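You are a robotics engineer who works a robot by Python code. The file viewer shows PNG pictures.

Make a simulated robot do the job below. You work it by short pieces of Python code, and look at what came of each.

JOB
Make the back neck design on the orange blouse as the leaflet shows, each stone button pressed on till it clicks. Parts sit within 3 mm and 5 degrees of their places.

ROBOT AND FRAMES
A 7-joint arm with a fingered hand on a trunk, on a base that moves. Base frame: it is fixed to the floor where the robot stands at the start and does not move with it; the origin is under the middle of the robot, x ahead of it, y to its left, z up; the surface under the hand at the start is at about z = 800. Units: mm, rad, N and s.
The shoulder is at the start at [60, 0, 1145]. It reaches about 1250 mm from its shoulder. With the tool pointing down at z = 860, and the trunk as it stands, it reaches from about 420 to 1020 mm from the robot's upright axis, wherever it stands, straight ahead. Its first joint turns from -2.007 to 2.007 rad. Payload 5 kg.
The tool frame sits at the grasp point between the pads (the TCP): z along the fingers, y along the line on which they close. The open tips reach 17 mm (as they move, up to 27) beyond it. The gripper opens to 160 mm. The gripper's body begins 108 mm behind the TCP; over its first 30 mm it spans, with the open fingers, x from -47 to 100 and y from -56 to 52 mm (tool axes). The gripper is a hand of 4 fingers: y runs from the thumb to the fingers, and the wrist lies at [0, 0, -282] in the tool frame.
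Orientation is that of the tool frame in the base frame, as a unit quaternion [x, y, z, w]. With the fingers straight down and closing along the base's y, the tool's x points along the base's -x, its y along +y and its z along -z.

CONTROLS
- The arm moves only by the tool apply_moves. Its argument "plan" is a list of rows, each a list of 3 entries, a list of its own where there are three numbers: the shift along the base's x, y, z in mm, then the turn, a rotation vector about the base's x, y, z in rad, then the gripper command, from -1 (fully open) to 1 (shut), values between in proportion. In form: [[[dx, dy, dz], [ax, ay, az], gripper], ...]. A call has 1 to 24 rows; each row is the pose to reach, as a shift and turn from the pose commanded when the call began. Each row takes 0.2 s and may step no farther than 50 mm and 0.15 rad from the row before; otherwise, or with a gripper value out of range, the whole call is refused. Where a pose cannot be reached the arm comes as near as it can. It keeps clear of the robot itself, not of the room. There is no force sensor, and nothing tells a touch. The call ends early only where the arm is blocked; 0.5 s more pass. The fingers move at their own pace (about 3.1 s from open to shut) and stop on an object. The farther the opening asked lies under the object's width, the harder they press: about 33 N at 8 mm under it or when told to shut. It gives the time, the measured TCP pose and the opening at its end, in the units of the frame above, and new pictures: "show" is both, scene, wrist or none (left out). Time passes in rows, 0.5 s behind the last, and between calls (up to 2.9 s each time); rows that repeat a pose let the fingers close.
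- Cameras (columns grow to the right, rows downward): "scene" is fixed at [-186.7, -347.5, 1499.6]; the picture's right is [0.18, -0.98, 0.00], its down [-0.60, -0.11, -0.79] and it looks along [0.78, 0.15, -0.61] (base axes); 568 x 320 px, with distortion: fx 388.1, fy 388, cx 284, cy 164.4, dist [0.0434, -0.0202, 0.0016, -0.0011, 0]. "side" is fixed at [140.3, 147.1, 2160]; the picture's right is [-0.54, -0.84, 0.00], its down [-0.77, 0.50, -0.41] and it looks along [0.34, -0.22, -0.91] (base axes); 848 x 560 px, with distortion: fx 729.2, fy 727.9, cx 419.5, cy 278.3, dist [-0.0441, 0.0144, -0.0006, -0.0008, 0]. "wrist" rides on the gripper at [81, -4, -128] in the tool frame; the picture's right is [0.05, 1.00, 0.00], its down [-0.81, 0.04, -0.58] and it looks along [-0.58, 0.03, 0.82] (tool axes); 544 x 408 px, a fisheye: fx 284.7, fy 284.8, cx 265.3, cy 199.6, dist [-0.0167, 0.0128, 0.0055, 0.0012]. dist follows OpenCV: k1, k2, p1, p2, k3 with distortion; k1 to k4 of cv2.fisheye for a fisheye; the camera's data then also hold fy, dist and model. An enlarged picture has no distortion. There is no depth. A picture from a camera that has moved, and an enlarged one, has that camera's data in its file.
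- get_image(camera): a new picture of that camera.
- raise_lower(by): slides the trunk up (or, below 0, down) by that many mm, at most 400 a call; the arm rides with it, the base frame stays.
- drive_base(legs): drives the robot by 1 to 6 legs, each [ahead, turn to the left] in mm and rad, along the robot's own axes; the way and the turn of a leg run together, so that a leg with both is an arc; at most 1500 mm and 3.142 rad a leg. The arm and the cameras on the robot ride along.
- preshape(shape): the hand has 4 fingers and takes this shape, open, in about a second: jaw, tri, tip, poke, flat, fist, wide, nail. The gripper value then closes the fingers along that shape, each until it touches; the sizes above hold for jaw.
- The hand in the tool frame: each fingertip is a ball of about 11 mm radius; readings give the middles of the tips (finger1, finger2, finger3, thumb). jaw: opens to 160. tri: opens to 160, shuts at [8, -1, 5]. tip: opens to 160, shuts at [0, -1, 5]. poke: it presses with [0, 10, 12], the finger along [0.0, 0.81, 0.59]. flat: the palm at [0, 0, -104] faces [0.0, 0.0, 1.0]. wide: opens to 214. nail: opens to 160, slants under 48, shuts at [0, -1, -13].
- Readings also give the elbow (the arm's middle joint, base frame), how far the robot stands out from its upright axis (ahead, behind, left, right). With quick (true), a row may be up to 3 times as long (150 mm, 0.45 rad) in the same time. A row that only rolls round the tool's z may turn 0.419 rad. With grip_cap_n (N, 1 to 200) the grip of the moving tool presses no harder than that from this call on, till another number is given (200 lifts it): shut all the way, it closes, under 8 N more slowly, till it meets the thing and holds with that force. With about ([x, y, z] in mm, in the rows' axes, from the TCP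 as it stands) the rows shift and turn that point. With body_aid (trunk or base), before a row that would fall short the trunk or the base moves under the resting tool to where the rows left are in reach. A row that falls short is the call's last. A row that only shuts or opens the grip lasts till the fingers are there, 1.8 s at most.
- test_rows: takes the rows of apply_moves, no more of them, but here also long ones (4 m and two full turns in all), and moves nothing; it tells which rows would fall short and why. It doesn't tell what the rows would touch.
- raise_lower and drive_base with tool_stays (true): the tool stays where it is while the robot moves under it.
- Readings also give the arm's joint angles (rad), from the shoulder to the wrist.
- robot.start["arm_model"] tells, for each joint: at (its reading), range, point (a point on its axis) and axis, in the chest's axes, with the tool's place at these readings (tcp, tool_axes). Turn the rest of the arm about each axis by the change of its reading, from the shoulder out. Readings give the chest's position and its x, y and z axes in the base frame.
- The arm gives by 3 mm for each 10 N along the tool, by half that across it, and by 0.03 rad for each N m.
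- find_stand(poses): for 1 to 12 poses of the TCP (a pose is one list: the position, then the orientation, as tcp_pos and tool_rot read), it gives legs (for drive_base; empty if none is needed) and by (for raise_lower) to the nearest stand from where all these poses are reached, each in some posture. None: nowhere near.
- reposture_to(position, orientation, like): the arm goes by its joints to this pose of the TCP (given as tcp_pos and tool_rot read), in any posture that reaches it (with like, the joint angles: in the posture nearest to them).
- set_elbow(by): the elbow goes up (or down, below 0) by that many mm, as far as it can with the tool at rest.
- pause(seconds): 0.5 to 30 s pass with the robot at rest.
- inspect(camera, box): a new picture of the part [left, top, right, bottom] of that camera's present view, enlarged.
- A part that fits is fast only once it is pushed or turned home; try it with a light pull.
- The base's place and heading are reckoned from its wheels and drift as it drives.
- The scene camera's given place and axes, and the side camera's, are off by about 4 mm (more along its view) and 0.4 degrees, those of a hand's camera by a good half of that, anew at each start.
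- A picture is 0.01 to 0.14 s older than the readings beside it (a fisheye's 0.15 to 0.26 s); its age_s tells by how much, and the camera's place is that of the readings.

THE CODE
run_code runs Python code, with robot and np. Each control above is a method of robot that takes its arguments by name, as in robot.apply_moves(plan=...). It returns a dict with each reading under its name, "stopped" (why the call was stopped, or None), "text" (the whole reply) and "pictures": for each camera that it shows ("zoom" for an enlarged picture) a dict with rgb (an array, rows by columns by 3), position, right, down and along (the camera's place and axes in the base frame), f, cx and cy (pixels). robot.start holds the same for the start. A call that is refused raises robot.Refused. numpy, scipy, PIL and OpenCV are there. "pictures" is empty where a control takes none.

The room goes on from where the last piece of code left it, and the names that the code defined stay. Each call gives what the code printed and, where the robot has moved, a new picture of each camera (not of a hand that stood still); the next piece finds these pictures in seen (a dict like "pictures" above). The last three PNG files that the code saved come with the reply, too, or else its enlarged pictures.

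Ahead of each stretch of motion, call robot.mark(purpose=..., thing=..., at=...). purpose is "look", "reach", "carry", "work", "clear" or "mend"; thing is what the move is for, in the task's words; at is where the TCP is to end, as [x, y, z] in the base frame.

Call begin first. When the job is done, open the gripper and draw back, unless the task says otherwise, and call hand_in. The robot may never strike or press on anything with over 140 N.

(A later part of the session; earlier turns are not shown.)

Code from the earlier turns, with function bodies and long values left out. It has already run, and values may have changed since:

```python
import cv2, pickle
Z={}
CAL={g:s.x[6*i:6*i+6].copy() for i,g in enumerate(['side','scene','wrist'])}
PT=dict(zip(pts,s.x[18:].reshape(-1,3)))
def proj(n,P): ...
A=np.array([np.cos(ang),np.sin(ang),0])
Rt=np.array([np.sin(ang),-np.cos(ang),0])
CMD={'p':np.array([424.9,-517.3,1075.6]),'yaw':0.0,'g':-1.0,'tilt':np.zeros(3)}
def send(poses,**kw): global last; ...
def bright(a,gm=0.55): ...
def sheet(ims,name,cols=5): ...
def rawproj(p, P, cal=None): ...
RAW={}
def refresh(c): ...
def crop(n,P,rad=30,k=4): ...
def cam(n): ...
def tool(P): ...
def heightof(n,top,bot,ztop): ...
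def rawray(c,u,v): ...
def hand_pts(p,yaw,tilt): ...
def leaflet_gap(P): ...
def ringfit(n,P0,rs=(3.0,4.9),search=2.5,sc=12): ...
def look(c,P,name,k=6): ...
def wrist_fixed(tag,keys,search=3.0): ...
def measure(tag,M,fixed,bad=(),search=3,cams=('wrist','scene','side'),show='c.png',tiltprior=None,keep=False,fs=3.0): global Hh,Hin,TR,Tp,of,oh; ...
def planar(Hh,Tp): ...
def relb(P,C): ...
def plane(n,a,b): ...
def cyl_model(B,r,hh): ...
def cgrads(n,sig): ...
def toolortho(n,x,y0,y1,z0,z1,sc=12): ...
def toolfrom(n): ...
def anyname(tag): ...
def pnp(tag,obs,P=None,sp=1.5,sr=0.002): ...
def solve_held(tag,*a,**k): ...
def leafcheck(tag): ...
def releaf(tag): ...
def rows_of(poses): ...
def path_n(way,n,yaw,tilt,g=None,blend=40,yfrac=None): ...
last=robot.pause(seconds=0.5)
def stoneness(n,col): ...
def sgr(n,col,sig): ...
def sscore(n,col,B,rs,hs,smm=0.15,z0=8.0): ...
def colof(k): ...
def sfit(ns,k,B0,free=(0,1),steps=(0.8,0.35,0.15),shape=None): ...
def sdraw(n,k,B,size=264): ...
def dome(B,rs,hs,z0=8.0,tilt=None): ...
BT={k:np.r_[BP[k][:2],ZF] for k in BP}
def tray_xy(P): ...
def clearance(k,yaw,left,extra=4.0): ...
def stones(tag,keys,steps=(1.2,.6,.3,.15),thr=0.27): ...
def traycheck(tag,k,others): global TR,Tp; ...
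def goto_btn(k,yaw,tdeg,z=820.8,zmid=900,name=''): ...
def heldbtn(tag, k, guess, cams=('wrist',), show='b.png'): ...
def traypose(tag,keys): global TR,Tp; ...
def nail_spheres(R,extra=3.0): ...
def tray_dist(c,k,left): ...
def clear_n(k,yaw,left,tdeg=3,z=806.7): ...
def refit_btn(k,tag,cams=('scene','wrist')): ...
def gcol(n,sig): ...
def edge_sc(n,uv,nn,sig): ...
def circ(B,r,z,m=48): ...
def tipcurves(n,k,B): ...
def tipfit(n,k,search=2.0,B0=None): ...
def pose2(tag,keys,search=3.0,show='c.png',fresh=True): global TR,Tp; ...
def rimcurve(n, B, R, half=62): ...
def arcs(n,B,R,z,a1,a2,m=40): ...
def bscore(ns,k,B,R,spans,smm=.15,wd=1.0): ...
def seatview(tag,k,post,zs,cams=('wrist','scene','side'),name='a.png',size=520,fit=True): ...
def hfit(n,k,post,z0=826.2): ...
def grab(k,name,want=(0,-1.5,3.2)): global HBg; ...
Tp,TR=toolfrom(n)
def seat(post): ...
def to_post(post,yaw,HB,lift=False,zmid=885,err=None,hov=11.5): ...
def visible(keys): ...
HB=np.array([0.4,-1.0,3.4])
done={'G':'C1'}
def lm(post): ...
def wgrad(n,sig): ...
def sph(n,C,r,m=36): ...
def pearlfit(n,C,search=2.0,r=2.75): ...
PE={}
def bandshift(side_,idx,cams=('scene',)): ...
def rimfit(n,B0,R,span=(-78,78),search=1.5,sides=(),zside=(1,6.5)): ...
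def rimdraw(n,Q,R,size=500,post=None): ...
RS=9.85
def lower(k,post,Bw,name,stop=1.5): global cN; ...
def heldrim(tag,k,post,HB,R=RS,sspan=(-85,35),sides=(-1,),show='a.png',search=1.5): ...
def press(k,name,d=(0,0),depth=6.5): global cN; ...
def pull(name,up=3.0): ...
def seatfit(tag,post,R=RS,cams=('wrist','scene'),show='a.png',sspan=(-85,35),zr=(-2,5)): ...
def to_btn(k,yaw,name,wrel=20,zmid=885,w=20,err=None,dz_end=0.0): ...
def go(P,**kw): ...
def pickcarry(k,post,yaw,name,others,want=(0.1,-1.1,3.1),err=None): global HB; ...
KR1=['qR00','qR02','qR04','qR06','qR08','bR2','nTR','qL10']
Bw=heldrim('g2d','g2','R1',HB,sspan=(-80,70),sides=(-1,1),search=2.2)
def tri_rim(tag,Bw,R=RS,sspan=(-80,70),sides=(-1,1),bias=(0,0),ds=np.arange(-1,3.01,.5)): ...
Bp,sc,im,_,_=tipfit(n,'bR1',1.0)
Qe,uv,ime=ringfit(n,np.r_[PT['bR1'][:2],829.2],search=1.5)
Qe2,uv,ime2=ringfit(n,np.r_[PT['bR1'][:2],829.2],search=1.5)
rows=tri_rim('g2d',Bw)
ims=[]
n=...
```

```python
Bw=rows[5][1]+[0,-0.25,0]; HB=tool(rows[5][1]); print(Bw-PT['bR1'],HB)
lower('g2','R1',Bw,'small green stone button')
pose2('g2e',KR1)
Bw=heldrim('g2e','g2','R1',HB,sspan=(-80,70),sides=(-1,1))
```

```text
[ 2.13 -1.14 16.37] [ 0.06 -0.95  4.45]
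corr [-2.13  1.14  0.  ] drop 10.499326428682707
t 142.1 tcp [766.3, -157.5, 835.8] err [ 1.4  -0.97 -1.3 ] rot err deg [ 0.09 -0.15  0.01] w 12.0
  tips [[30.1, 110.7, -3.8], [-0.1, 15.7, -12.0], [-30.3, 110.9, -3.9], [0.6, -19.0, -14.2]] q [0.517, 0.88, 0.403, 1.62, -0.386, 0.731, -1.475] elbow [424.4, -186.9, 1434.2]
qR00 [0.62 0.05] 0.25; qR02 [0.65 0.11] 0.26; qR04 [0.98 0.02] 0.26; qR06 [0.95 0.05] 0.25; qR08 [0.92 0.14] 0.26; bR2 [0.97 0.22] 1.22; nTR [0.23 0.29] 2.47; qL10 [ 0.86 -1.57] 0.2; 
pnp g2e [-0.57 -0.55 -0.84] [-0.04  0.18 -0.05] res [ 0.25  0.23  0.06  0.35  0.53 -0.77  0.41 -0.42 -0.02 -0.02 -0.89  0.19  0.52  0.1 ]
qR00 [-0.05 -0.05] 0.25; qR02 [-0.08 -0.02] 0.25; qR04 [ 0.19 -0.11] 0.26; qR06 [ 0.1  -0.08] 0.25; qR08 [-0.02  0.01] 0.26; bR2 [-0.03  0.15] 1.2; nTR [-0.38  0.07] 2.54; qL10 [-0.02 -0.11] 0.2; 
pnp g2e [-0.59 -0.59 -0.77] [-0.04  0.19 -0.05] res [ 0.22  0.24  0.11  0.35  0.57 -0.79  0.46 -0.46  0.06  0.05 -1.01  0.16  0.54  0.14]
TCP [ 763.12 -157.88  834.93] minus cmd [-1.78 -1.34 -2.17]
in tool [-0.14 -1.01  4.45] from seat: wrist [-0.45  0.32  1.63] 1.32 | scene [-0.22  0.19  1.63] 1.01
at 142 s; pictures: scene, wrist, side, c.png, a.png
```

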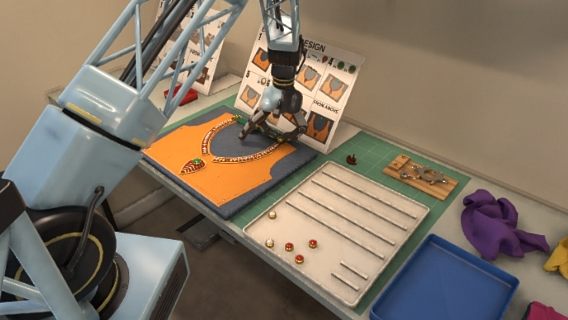

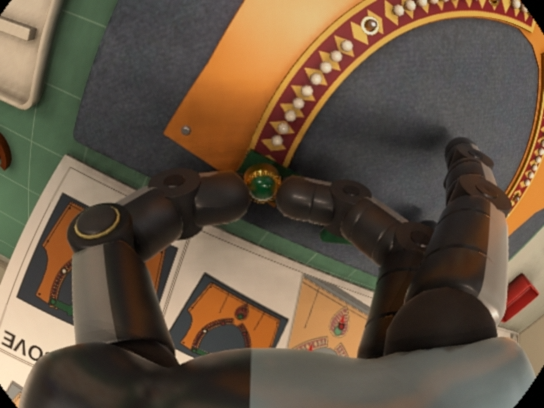

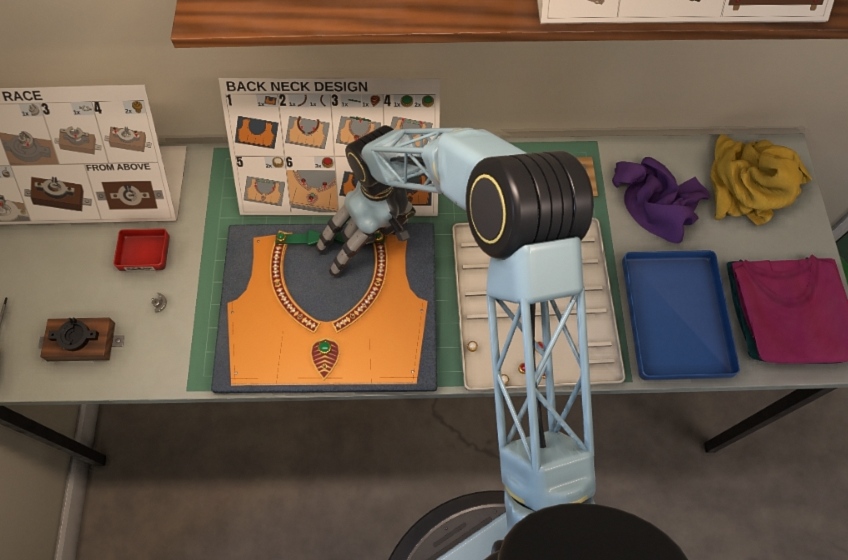

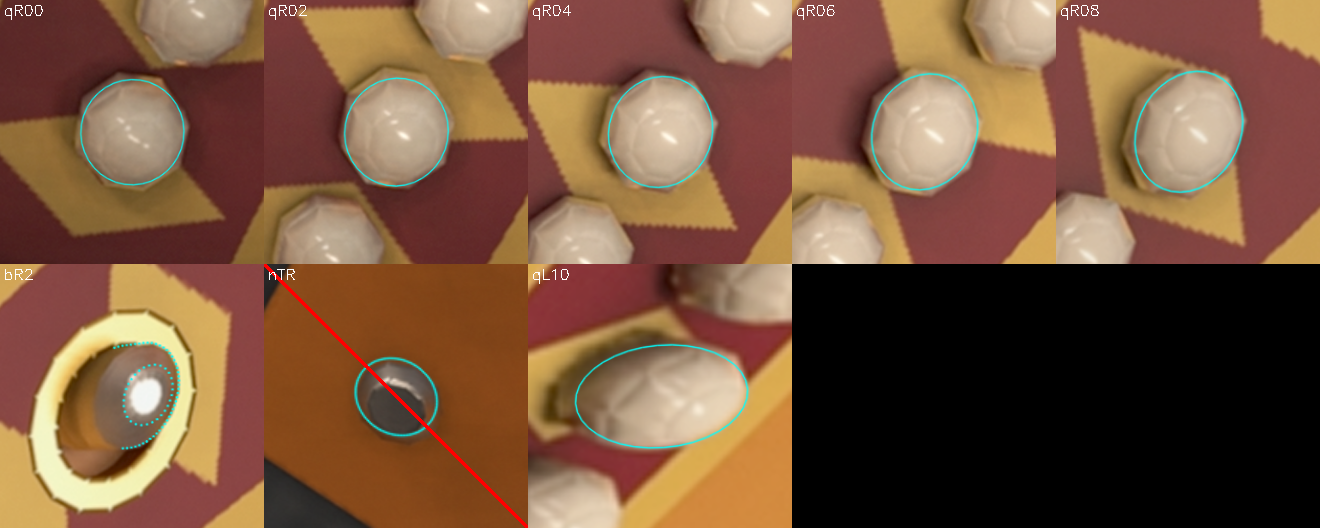

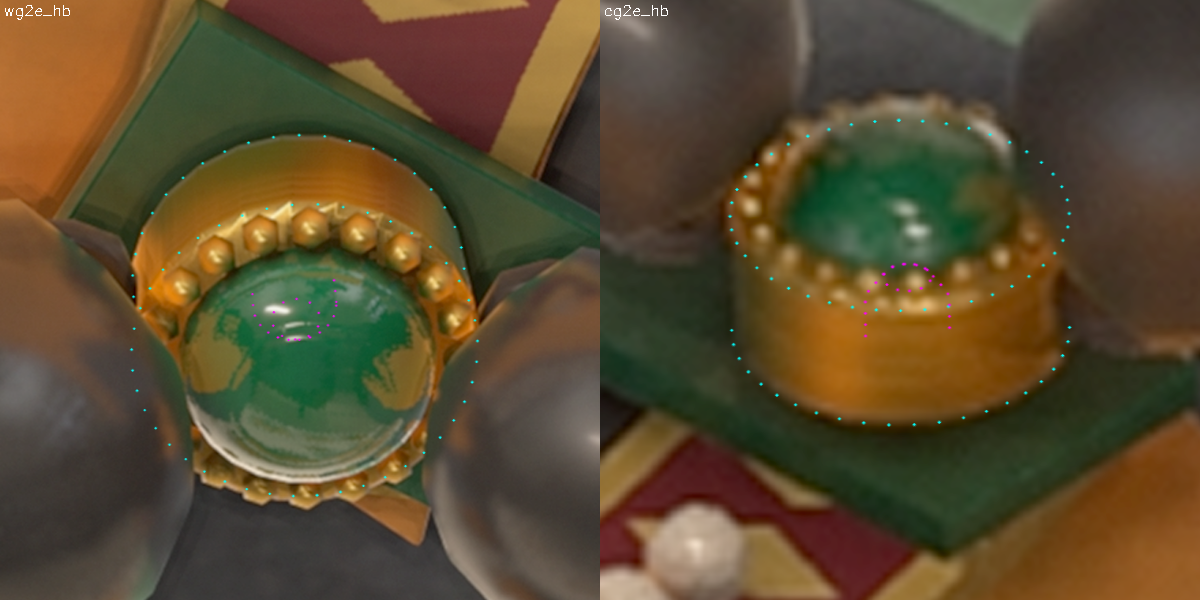

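```python
press('g2','small green stone button',(0.3,-0.25),7.5)
pose2('g2f',KR1); o1,i1=seatfit('g2f','R1',sspan=(-80,70),show=None); print('seat in tool',tool(np.r_[PT['bR1'][:2],seat('R1')]))
pull('small green stone button',1.0)
pose2('g2g',KR1); o2,i2=seatfit('g2g','R1',sspan=(-80,70),show=None); print('seat in tool',tool(np.r_[PT['bR1'][:2],seat('R1')]))
sheet(i1+i2,'a.png',2)
```

```text
t 143.4 tcp [766.2, -158.0, 833.4] err [ 1.   -1.22  5.3 ] rot err deg [-0.03 -0.38  0.01] w 14.5
  tips [[30.1, 110.7, -3.8], [-0.6, 15.9, -12.6], [-30.3, 110.9, -3.9], [0.0, -20.2, -14.9]] q [0.515, 0.885, 0.4, 1.618, -0.389, 0.723, -1.473] elbow [424.1, -189.5, 1432.3]
qR00 [ 1.13 -0.19] 0.25; qR02 [ 1.01 -0.1 ] 0.25; qR04 [ 1.22 -0.16] 0.26; qR06 [ 1.13 -0.01] 0.25; qR08 [0.98 0.11] 0.26; bR2 [0.94 0.37] 1.21; nTR [ 0.64 -0.35] 2.55; qL10 [1.7  0.32] 0.21; 
pnp g2f [-0.16 -1.19  0.1 ] [-0.03  0.16 -0.08] res [ 0.15  0.18  0.06  0.45  0.69 -0.63  0.41 -0.47  0.2   0.04 -0.97  0.16  0.44 -0.06]
qR00 [-0.05 -0.05] 0.25; qR02 [-0.11 -0.02] 0.25; qR04 [ 0.16 -0.14] 0.26; qR06 [ 0.1  -0.08] 0.25; qR08 [-0.02 -0.05] 0.26; bR2 [0.   0.12] 1.22; nTR [-0.4   0.06] 2.43; qL10 [ 0.01 -0.08] 0.21; 
pnp g2f [-0.16 -1.19  0.08] [-0.03  0.15 -0.08] res [ 0.23  0.2   0.09  0.46  0.65 -0.65  0.4  -0.42  0.2   0.13 -1.    0.08  0.42 -0.03]
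TCP [ 763.81 -158.22  831.63] minus cmd [-1.4  -1.44  3.53]
wrist base above seat 0.35 score 0.96 | scene base above seat 0.3 score 1.18 | 
seat in tool [ 0.1  -0.9   2.78]
t 144.5 tcp [765.0, -158.2, 835.4] err [-0.2  -1.42 -1.2 ] rot err deg [ 0.1  -0.05  0.25] w 11.8
  tips [[30.1, 110.7, -3.8], [-0.5, 16.5, -12.3], [-30.3, 110.9, -3.9], [-0.1, -20.2, -14.7]] q [0.517, 0.881, 0.401, 1.618, -0.386, 0.73, -1.475] elbow [427.4, -189.8, 1430.5]
qR00 [ 1.76 -0.04] 0.24; qR02 [1.55 0.02] 0.25; qR04 [ 1.67 -0.01] 0.26; qR06 [1.49 0.08] 0.25; qR08 [1.28 0.23] 0.26; bR2 [1.15 0.49] 1.19; nTR [ 1.33 -0.42] 2.5; qL10 [1.64 1.04] 0.2; 
pnp g2g [-0.19 -1.75  0.28] [-0.03  0.1   0.03] res [ 0.07 -0.15  0.07  0.2   0.56 -0.79  0.52 -0.51  0.21 -0.01 -0.89  0.28  0.37  0.43]
qR00 [ 0.04 -0.02] 0.24; qR02 [-0.05 -0.02] 0.25; qR04 [ 0.19 -0.14] 0.26; qR06 [ 0.1  -0.11] 0.25; qR08 [ 0.01 -0.05] 0.26; bR2 [-0.03  0.09] 1.2; nTR [-0.33  0.06] 2.4; qL10 [-0.14 -0.2 ] 0.21; 
pnp g2g [-0.18 -1.75  0.28] [-0.03  0.1   0.04] res [ 0.08 -0.15  0.06  0.19  0.61 -0.81  0.48 -0.46  0.19 -0.06 -0.87  0.28  0.36  0.44]
TCP [ 763.37 -157.55  833.57] minus cmd [-1.84 -0.77 -3.03]
wrist base above seat 0.5 score 0.94 | scene base above seat 0.3 score 1.17 | 
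seat in tool [-0.37 -1.66  4.69]
at 145 s; pictures: scene, wrist, side, c.png, a.png
```

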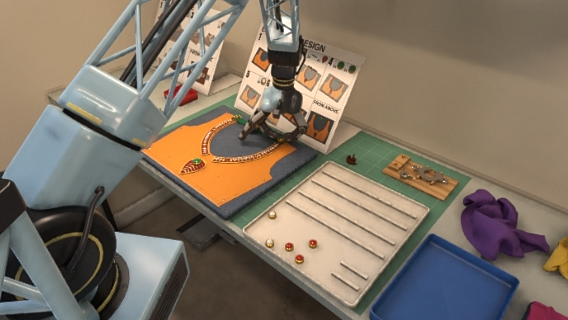

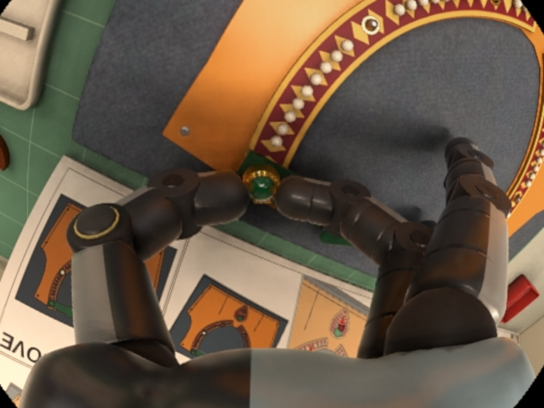

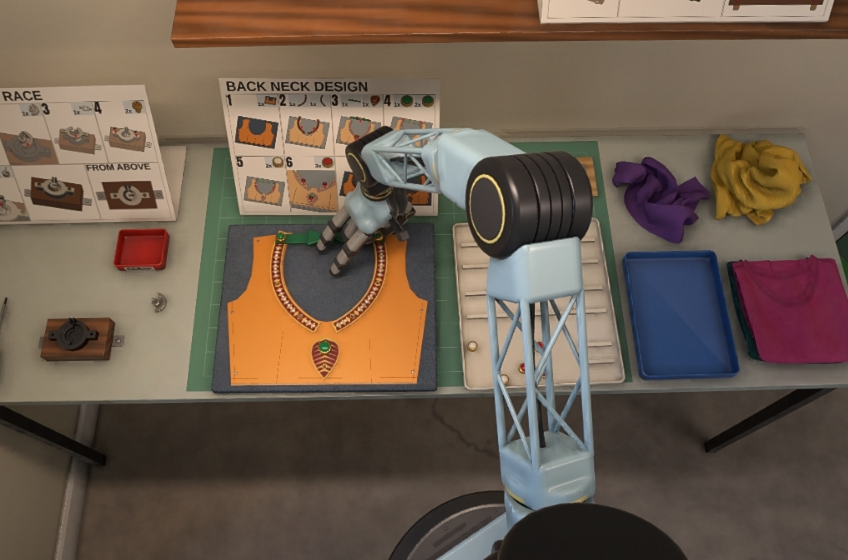

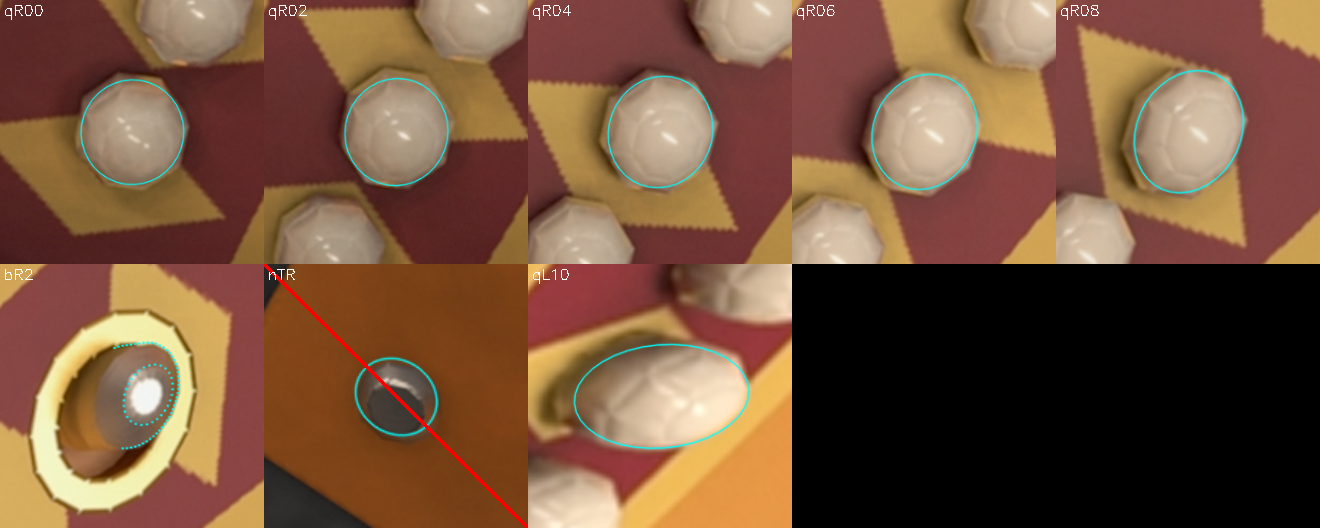

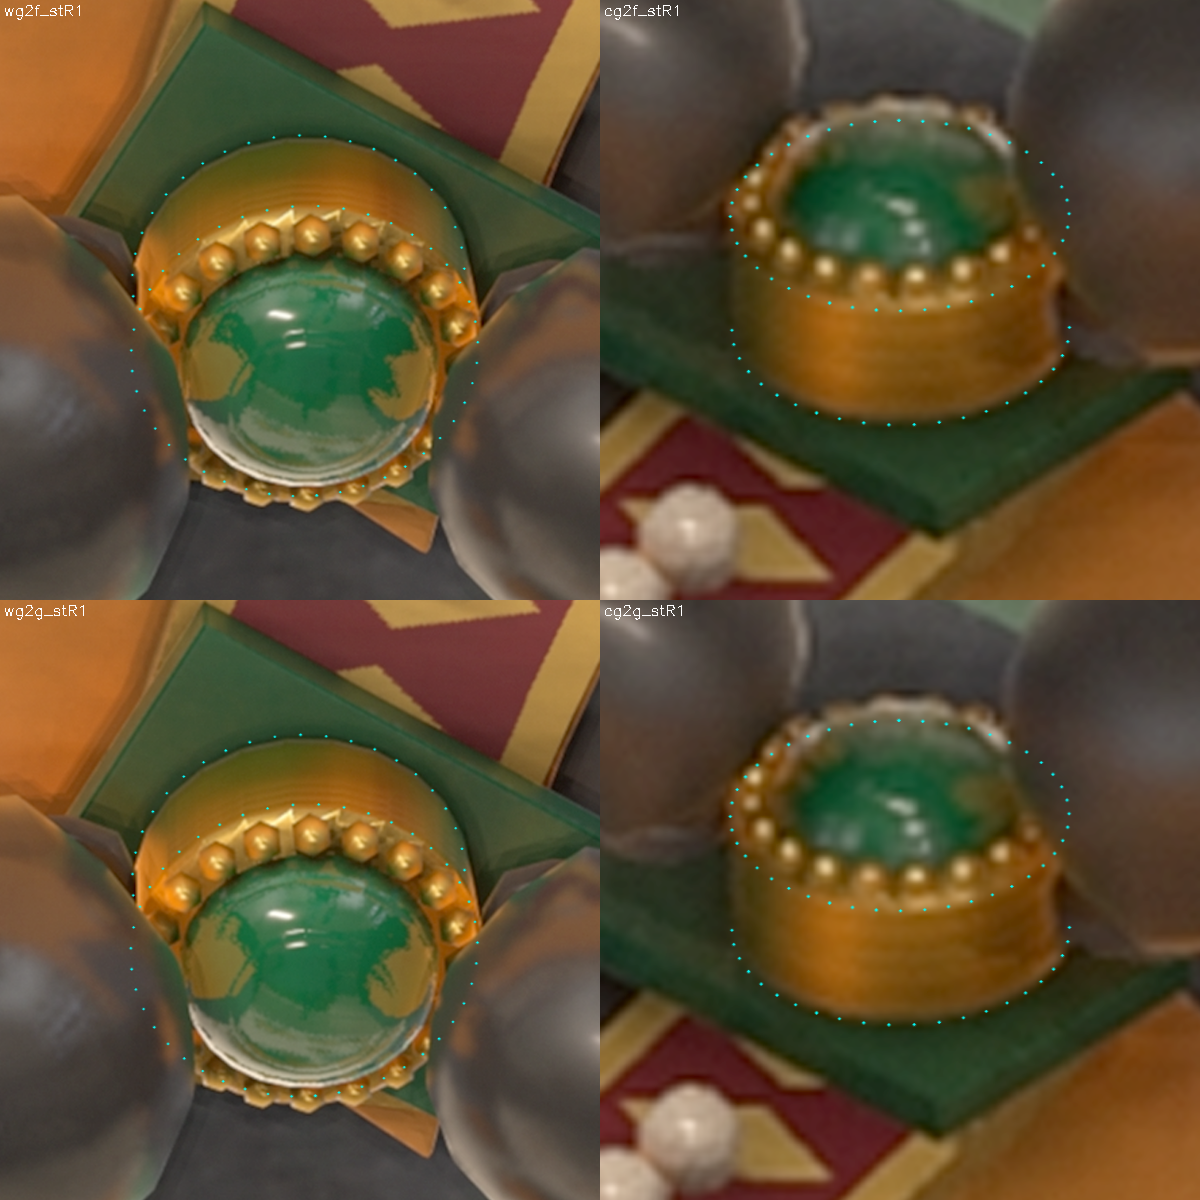

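```python
robot.mark(purpose='work',thing='small green stone button (light pull)',at=[float(a) for a in Tp+[0,0,2.5]])
c=CMD['p'].copy(); send([(c+[0,0,dz],CMD['yaw'],1.0) for dz in (1.3,2.5,2.5,2.5)])
pose2('g2h',KR1); o3,i3=seatfit('g2h','R1',sspan=(-80,70),show='a.png'); print('seat in tool',tool(np.r_[PT['bR1'][:2],seat('R1')]))
```

```text
t 145.8 tcp [764.8, -157.1, 837.9] err [-0.4  -0.32 -1.2 ] rot err deg [-0.02 -0.03 -0.1 ] w 9.0
  tips [[29.5, 110.0, -3.9], [0.3, 11.8, -13.3], [-30.3, 110.9, -3.9], [0.1, -16.3, -14.1]] q [0.518, 0.876, 0.403, 1.618, -0.384, 0.735, -1.475] elbow [423.6, -188.4, 1433.0]
qR00 [-0.79 -0.07] 0.25; qR02 [-0.67 -0.07] 0.26; qR04 [-0.25 -0.25] 0.26; qR06 [-0.16 -0.28] 0.25; qR08 [-0.13 -0.34] 0.26; bR2 [ 0.07 -0.26] 1.21; nTR [-0.87  0.73] 2.69; qL10 [-0.7  -3.25] 0.2; 
pnp g2h [-0.41  0.8  -1.16] [-0.05  0.16 -0.05] res [ 0.17  0.3  -0.    0.48  0.57 -0.59  0.42 -0.35  0.27  0.17 -0.96 -0.02  0.46  0.11]
qR00 [-0.05 -0.02] 0.25; qR02 [-0.11 -0.02] 0.25; qR04 [ 0.16 -0.14] 0.26; qR06 [ 0.1  -0.08] 0.25; qR08 [-0.02 -0.05] 0.26; bR2 [0.   0.12] 1.21; nTR [-0.35  0.12] 2.55; qL10 [ 0.01 -0.08] 0.2; 
pnp g2h [-0.41  0.77 -1.13] [-0.05  0.16 -0.05] res [ 0.06  0.28  0.05  0.51  0.62 -0.62  0.39 -0.4   0.22  0.13 -0.91  0.04  0.46  0.08]
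TCP [ 763.52 -157.72  837.05] minus cmd [-1.68 -0.93 -2.05]
wrist base above seat 0.35 score 0.84 | scene base above seat 0.35 score 1.12 | 
seat in tool [-0.2  -1.7   8.17]
at 146 s; pictures: scene, wrist, side, c.png, a.png
```

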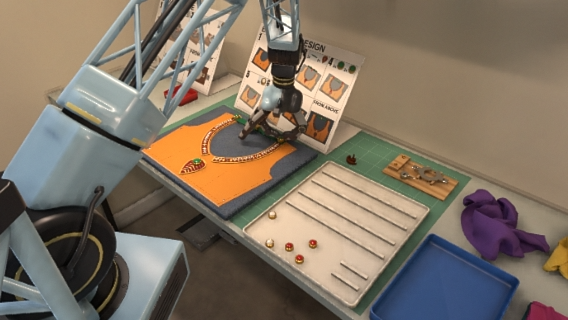

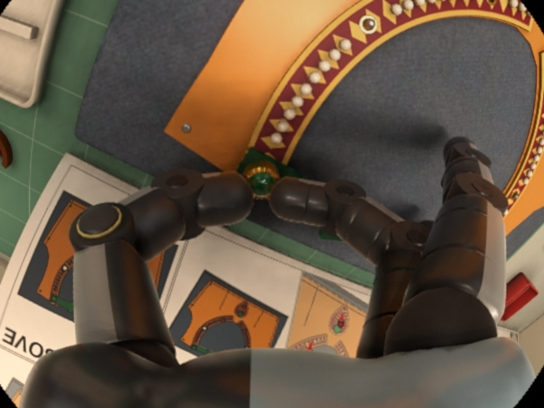

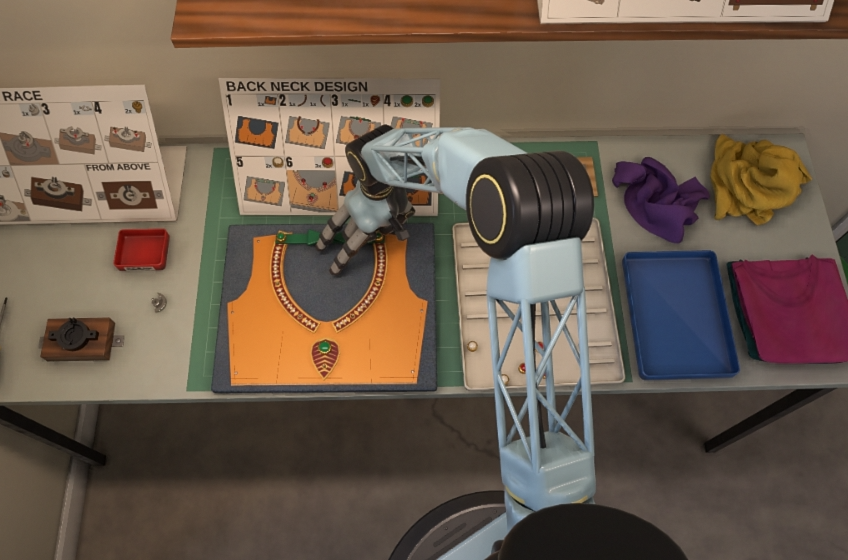

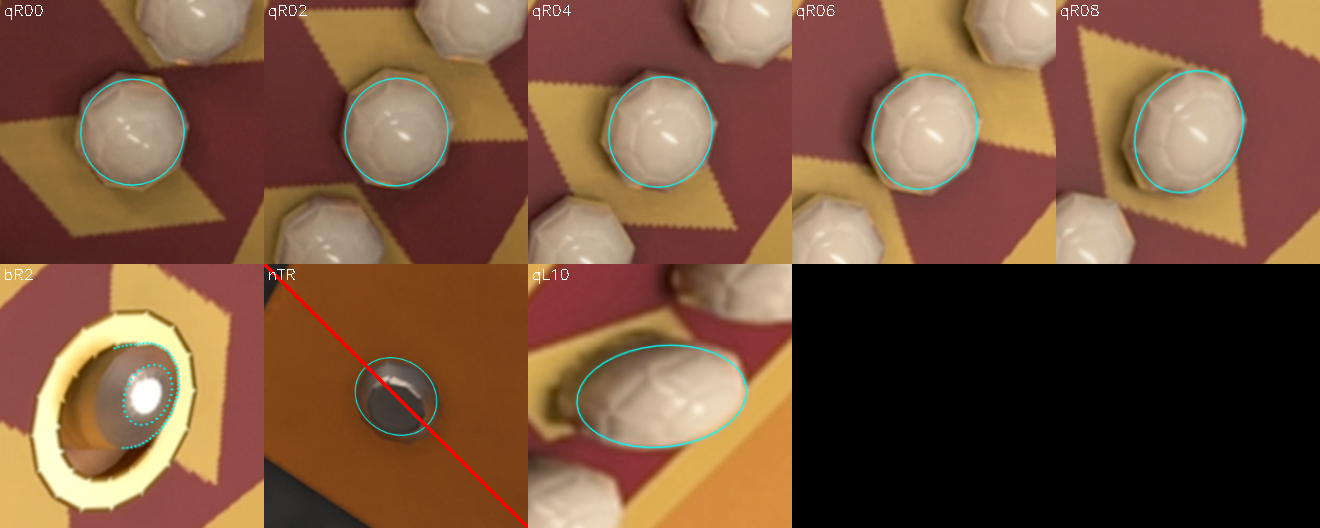

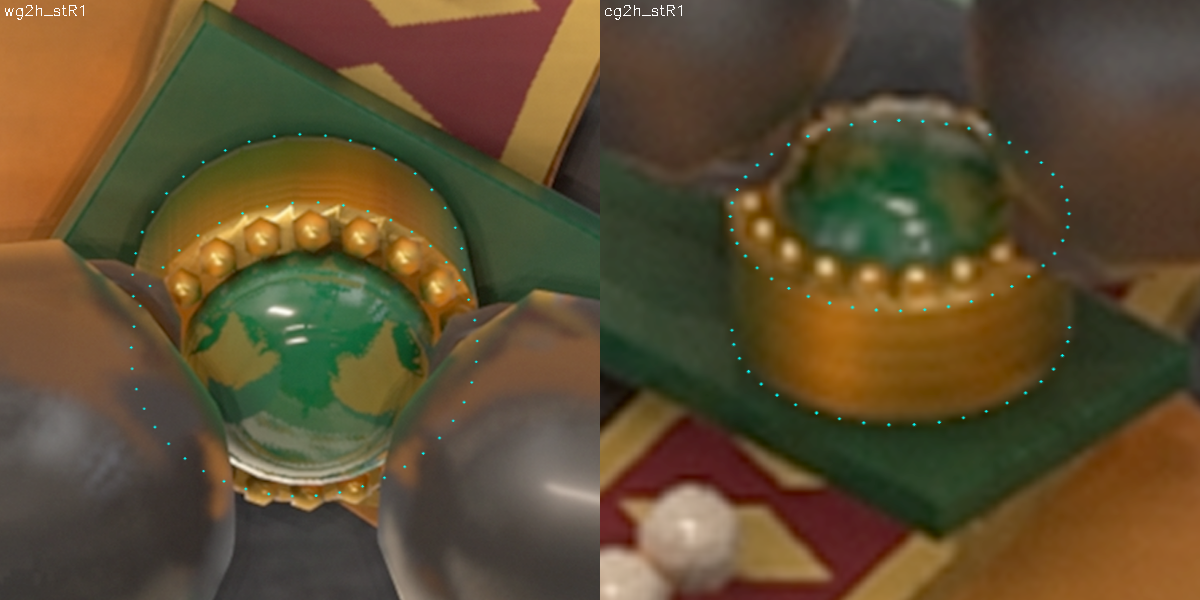

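```python
done['g2']='R1'
for td in (3,4,5,6):
    print(td,[(y,)+tuple(np.round(clear_n('w2',y,['w2','r1','r2','r3'],td,807.0),1)[[0,2]].tolist()) for y in (-42,-39,-36,-33,-30,-27,-24)])
ERT=np.array([-0.4,-2.3,-2.6]); ZP=806.7
P=to_btn('w1',48,'white stone button'); print(len(P),leaflet_gap(P[:8]))
go(P,grip_cap_n=10)
traycheck('w1a','w1',['w2','r1','r2','r3'])
seatfit('w1a','R1',cams=('scene','side'),show='b.png',sspan=(-80,80));
```

```text
3 [(-42, -1.2, -3.0), (-39, -0.7, -2.6), (-36, 0.3, -1.8), (-33, 1.5, -0.8), (-30, 0.4, -1.4), (-27, -1.3, -2.3), (-24, -2.6, -2.8)]
4 [(-42, -2.0, -1.1), (-39, -1.4, -0.7), (-36, -0.4, -0.1), (-33, 0.8, 0.9), (-30, -0.1, 0.3), (-27, -1.8, -0.4), (-24, -3.3, -1.0)]
5 [(-42, -2.8, 0.9), (-39, -2.1, 1.3), (-36, -1.1, 1.8), (-33, 0.2, 2.7), (-30, -0.6, 2.2), (-27, -2.3, 1.5), (-24, -3.9, 1.0)]
6 [(-42, -3.5, 3.0), (-39, -2.9, 3.3), (-36, -1.8, 3.9), (-33, -0.4, 4.6), (-30, -1.2, 4.2), (-27, -2.8, 3.5), (-24, -4.4, 3.1)]
19 [ 34.  37.  42.  52.  71.  89. 106. 124.]
t 150.3 tcp [470.8, -190.7, 808.2] err [ 0.22 -0.29 -1.1 ] rot err deg [ 0.08 -0.16 -0.21] w 19.9
  tips [[30.5, 123.2, -13.2], [0.1, 20.1, -11.9], [-30.6, 123.8, -12.5], [0.4, -22.8, -13.5]] q [0.845, 0.665, 0.454, 2.306, -0.775, 0.372, -2.131] elbow [297.0, -240.4, 1514.1]
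w1 [-0.52  1.17] 0.38; w2 [-1.66  1.09] 0.38; 
pnp w1a [-1.16 -0.53  1.42] [-0.   -0.01 -0.02] res [ 0.14  0.05 -0.23 -0.1 ]
w1 [0.25 0.21] 0.3; w2 [-0.04  0.32] 0.31; 
pnp w1a [-1.14 -0.83  1.63] [-0.01  0.   -0.04] res [ 0.29  0.19 -0.42 -0.28]
TCP [ 470.97 -192.66  805.42] minus cmd [ 0.4  -2.25 -3.88] button base in tool [ 0.57 -0.74  1.98]
scene base above seat 2.9 score 0.25 | side base above seat 0.35 score 1.01 |
at 150 s; pictures: scene, wrist, side, c.png, a.png, b.png
```

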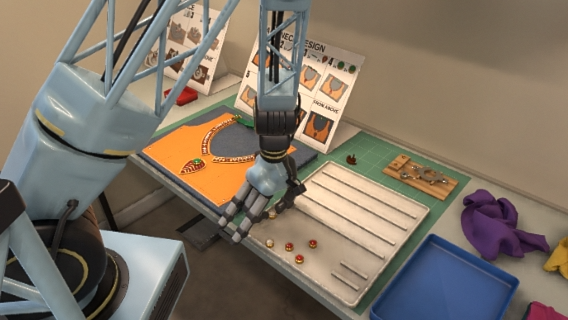

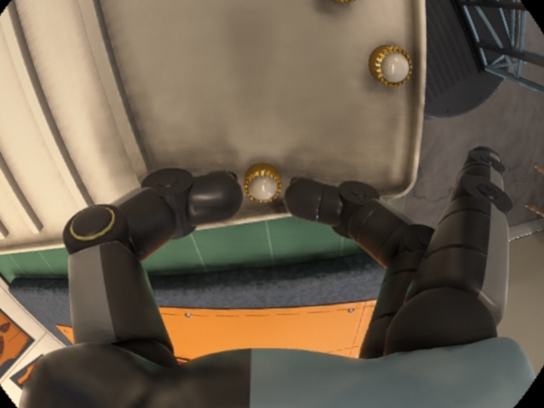

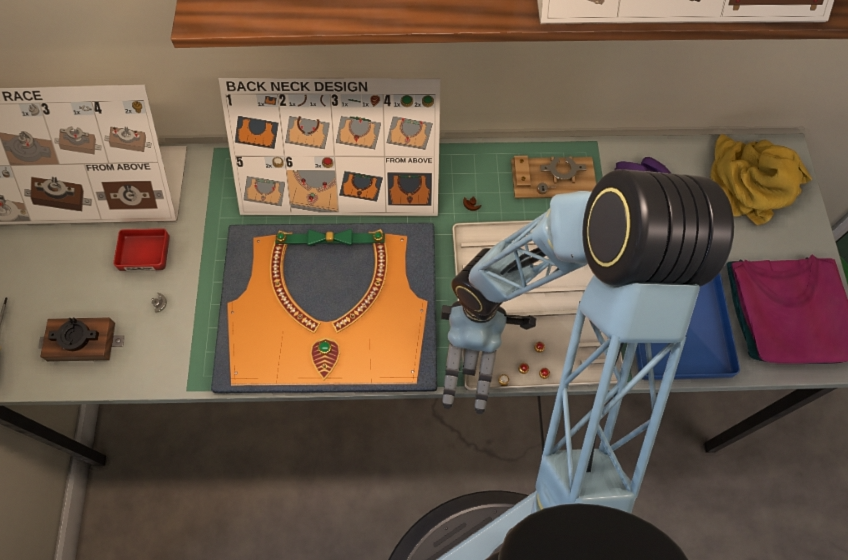

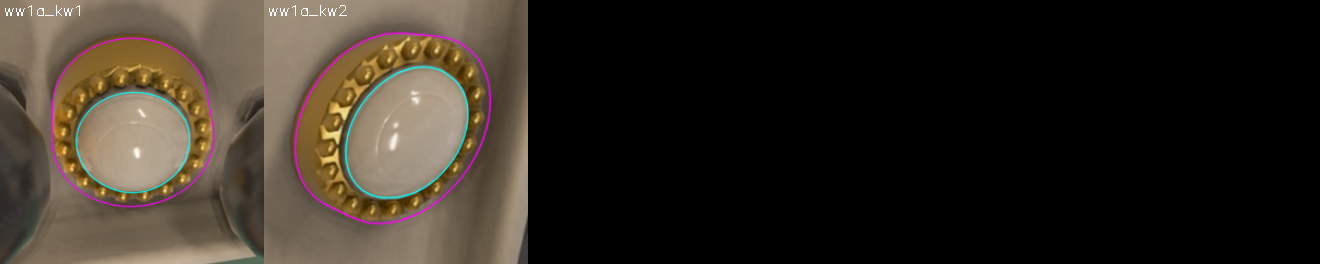

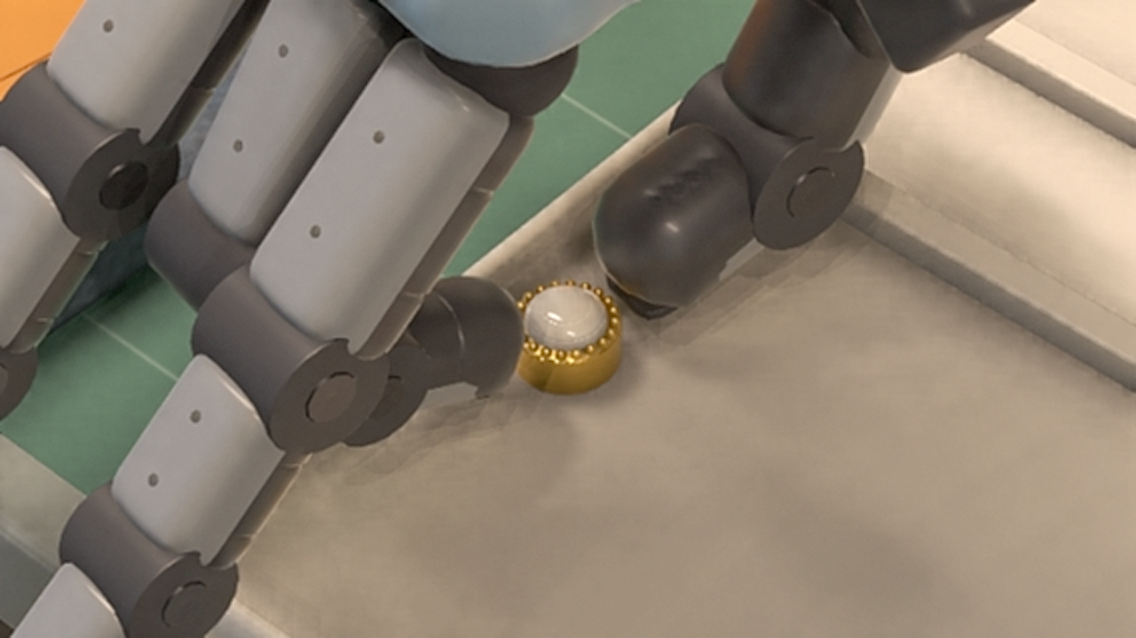

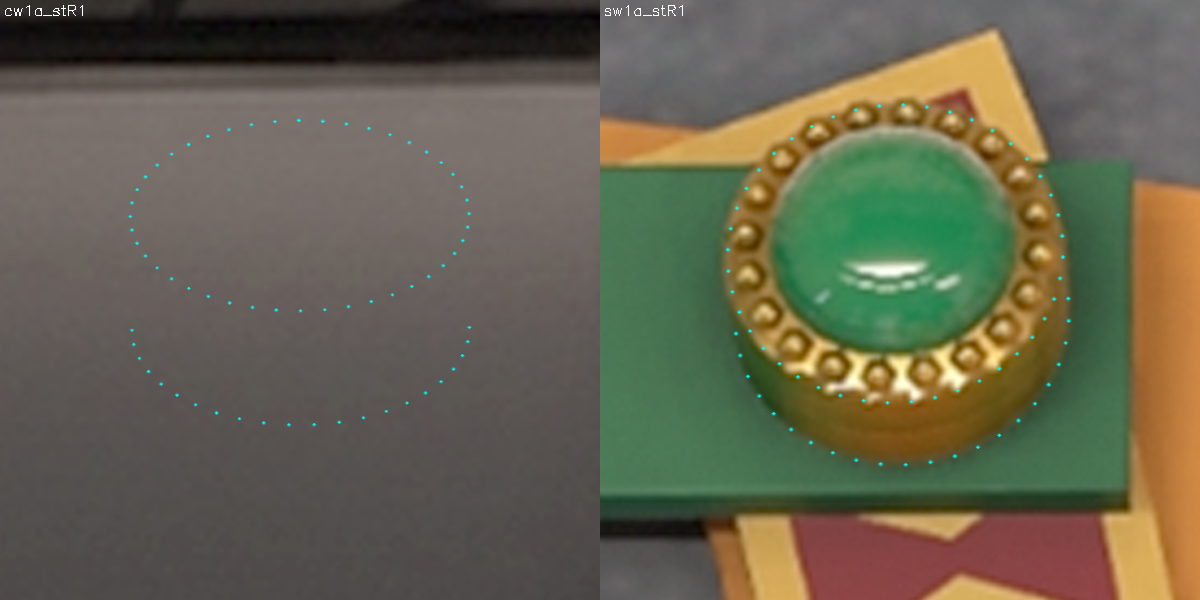

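```python
def rim_obs(tag,keys,search=2.0):
    ob=[];ims=[]
    for k in keys:
        u,v=rawproj(RAW['wrist'],BT[k],CAL['wrist'])
        if not(15<u<529 and 15<v<400): continue
        n='w%s_r%s'%(tag,k); look('wrist',BT[k]+[0,0,5],n,5); o,Rm=cam(n); inc=np.degrees(np.arctan2(np.linalg.norm((o-BT[k])[:2]),(o-BT[k])[2]))
        if inc<14: continue
        B,s=rimfit(n,BT[k],RS,span=(-70,70),search=search); PT['f'+k]=BT[k].copy(); pxmm=Z[n]['f']/((B-o)@Rm[:,2])
        ob.append(('f'+k,n,*proj(n,B),max(.5,.2*pxmm))); ims.append(rimdraw(n,B,RS,264)); print(k,(B-BT[k])[:2],round(s,2),end='; ')
    print(); return ob,ims
for k in ['w1','w2','r1','r2','r3']:
    for c,sp in (('scene',(-55,80) if k=='w1' else (-75,75)),('side',(-75,75))):
        n='%sw1a_r%s'%(c[0] if c=='side' else 'c',k); look(c,BT[k]+[0,0,5],n,8); B,s=rimfit(n,BT[k],RS,span=sp); print(k,c,(B-BT[k])[:2],round(s,2),end=' | ')
    print()
CAL.pop('ww1a',None)
for ps in range(2):
    ob,ims=rim_obs('w1a',['w1','w2'],2 if ps==0 else 1); o2,i2=wrist_fixed('w1a',['nBR','nMR'],search=4 if ps==0 else 2)
    Tp,TR=pnp('w1a',ob+o2)
print(Tp,Tp-CMD['p'],tool(BT['w1'])); sheet(ims+i2,'c.png',5)
```

```text
w1 scene [-0.82 -0.12] 0.99 | w1 side [ 0.48 -0.15] 0.41 | 
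w2 scene [-0.32 -0.4 ] 1.05 | w2 side [-1.07 -0.32] 0.68 | 
r1 scene [-0.32 -0.3 ] 1.1 | r1 side [-0.5 -0.3] 0.83 | 
r2 scene [-0.2  -0.32] 1.06 | r2 side [-0.32 -0.2 ] 0.87 | 
r3 scene [-0.3  -0.32] 1.05 | r3 side [-0.55 -0.1 ] 0.93 | 
w1 [-0.8  0.7] 0.66; w2 [-0.98  0.55] 0.74; 
nBR [-0.07  1.15] 4.6; nMR [0.32 0.68] 5.0; 
pnp w1a [-0.98 -0.07  0.64] [ 0.01  0.1  -0.08] res [-1.71  0.23 -0.03  0.51  0.8  -0.05 -0.12 -0.32]
w1 [-0.25  0.22] 0.66; w2 [-0.07 -0.07] 0.75; 
nBR [ 0.06 -0.04] 4.7; nMR [0.04 0.05] 5.2; 
pnp w1a [-0.98 -0.11  0.67] [ 0.    0.1  -0.08] res [-1.66  0.03 -0.08  0.6   0.8  -0.03 -0.11 -0.28]
[ 470.71 -192.43  806.62] [ 0.13 -2.02 -2.68] [ 0.57 -1.16  3.17]
at 150 s; pictures: c.png
```

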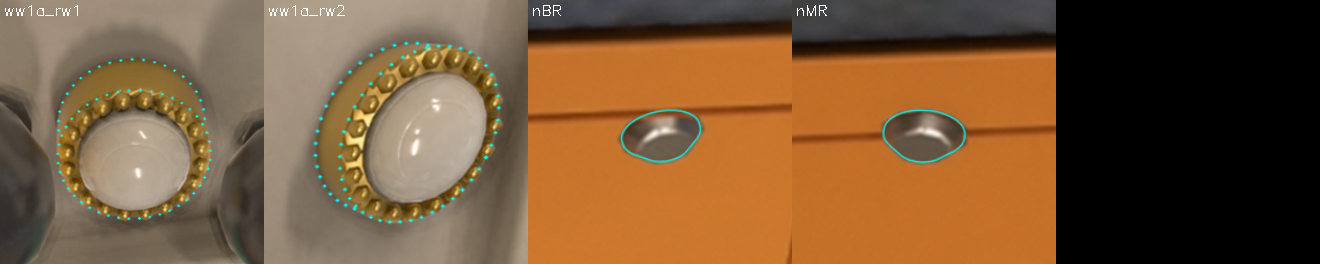

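```python
def pickcarry(k,post,yaw,name,want=(0.1,-1.1,3.1),err=None,tdeg=3):
    global HB
    r=grab(k,name,want)
    if not 10.5<r['grip_width']<15: raise RuntimeError('grip?')
    HB=np.array([0.2,-1.0,3.8])
    P,tgt=to_post(post,yaw,HB,lift=True,err=err)
    print(len(P),'leaflet',leaflet_gap(P[-5:]))
    robot.mark(purpose='carry',thing=name,at=[float(a) for a in tgt-[0,0,11.5]])
    return go(P)
pickcarry('w1','L2',5,'white stone button',err=np.array([-2.2,-1.0,-2.5]))
refresh('wrist'); refresh('scene'); refresh('side')
vs=visible(lm('L2')+list(PE)); print(vs)
def choose(post,npl=6):
    vs=visible(lm(post)+list(PE)); fx=[k for k in vs if k[0]!='q']; q=[k for k in vs if k[0]=='q' and np.linalg.norm(PT[k]-PT['b'+post])<150]
    if len(q)>npl: q=[q[i] for i in np.round(np.linspace(0,len(q)-1,npl)).astype(int)]
    return fx[:5]+q
KK=choose('L2'); pose2('w1d',KK)
Bw=heldrim('w1d','w1','L2',HB,sspan=(-80,70),sides=(-1,1),search=2.2)
rows=tri_rim('w1d',Bw,ds=np.arange(-1,2.01,.5))
```

```text
corr [-0.28 -0.39 -0.07]
t 151.8 tcp [470.0, -191.9, 807.9] err [-0.3  -1.11 -1.33] rot err deg [ 0.08 -0.17 -0.1 ] w 12.4
  tips [[30.4, 115.8, -8.0], [-0.6, 15.9, -11.2], [-29.9, 115.5, -7.2], [-0.3, -19.9, -14.7]] q [0.845, 0.663, 0.452, 2.307, -0.777, 0.37, -2.131] elbow [299.0, -240.3, 1514.3]
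20 leaflet [124. 115. 113. 113. 113.]
t 155.9 tcp [786.1, 64.4, 842.0] err [-1.12 -0.96 -1.65] rot err deg [ 0.09  0.1  -0.07] w 11.9
  tips [[29.7, 109.7, -4.5], [-0.6, 15.9, -11.2], [-30.6, 110.0, -3.3], [-0.3, -19.9, -14.7]] q [0.222, 0.881, 0.426, 1.606, -0.408, 0.744, -1.292] elbow [464.2, -71.8, 1433.9]
['bL3', 'nTL', 'nML', 'nBL', 'qL00', 'qL01', 'qL09', 'qL10', 'qL11', 'qL12', 'qL13', 'qL14', 'qL15', 'qL16']
bL3 [1.42 1.21] 0.96; nTL [0.93 1.08] 4.49; nML [1.33 0.87] 4.34; nBL [1.54 0.65] 4.14; qL00 [0.71 1.19] 0.22; qL09 [1.01 1.07] 0.21; qL11 [1.28 1.13] 0.24; qL12 [1.4  1.19] 0.24; qL14 [1.34 1.04] 0.26; qL16 [1.7  1.16] 0.25; 
pnp w1d [-0.91 -0.94 -1.3 ] [ 0.02 -0.   -0.03] res [-0.45  0.15  0.19 -0.18  0.06 -0.39  0.15  0.55  0.04  0.67  0.03  0.8  -0.07 -0.05 -0.22 -0.46  0.33  0.05  0.14 -1.42]
bL3 [-0.03  0.03] 0.96; nTL [ 0.04 -0.02] 4.57; nML [0.07 0.01] 4.24; nBL [-0.06 -0.11] 4.15; qL00 [-0.2  -0.02] 0.22; qL09 [-0.2  -0.02] 0.21; qL11 [0.01 0.01] 0.24; qL12 [0.1 0.1] 0.24; qL14 [ 0.01 -0.08] 0.25; qL16 [0.31 0.04] 0.25; 
pnp w1d [-0.92 -0.94 -1.3 ] [ 0.02 -0.   -0.03] res [-0.34  0.24  0.13 -0.15  0.12 -0.42  0.16  0.52  0.07  0.59 -0.05  0.74 -0.05 -0.04 -0.34 -0.45  0.31 -0.    0.05 -1.45]
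TCP [783.83  64.7  840.64] minus cmd [-3.39 -0.66 -3.  ]
in tool [-0.19 -1.16  3.79] from seat: wrist [-0.79  0.22 11.  ] 1.22 | scene [-0.64 -0.1  11.  ] 0.72
-1.0 [ 0.34 -1.16  2.79] 1.229 scene-wrist [-0.8  -0.85] 0.72
-0.5 [ 0.09 -1.14  3.29] 1.225 scene-wrist [-0.3  -0.57] 0.72
0.0 [-0.16 -1.16  3.79] 1.218 scene-wrist [ 0.17 -0.32] 0.72
0.5 [-0.41 -1.17  4.29] 1.209 scene-wrist [ 0.62 -0.05] 0.72
1.0 [-0.67 -1.16  4.79] 1.189 scene-wrist [1.15 0.15] 0.72
1.5 [-0.92 -1.17  5.29] 1.169 scene-wrist [1.5  0.65] 0.72
2.0 [-1.17 -1.16  5.79] 1.146 scene-wrist [2.12 0.7 ] 0.72
at 156 s; pictures: scene, wrist, side, c.png, a.png
```

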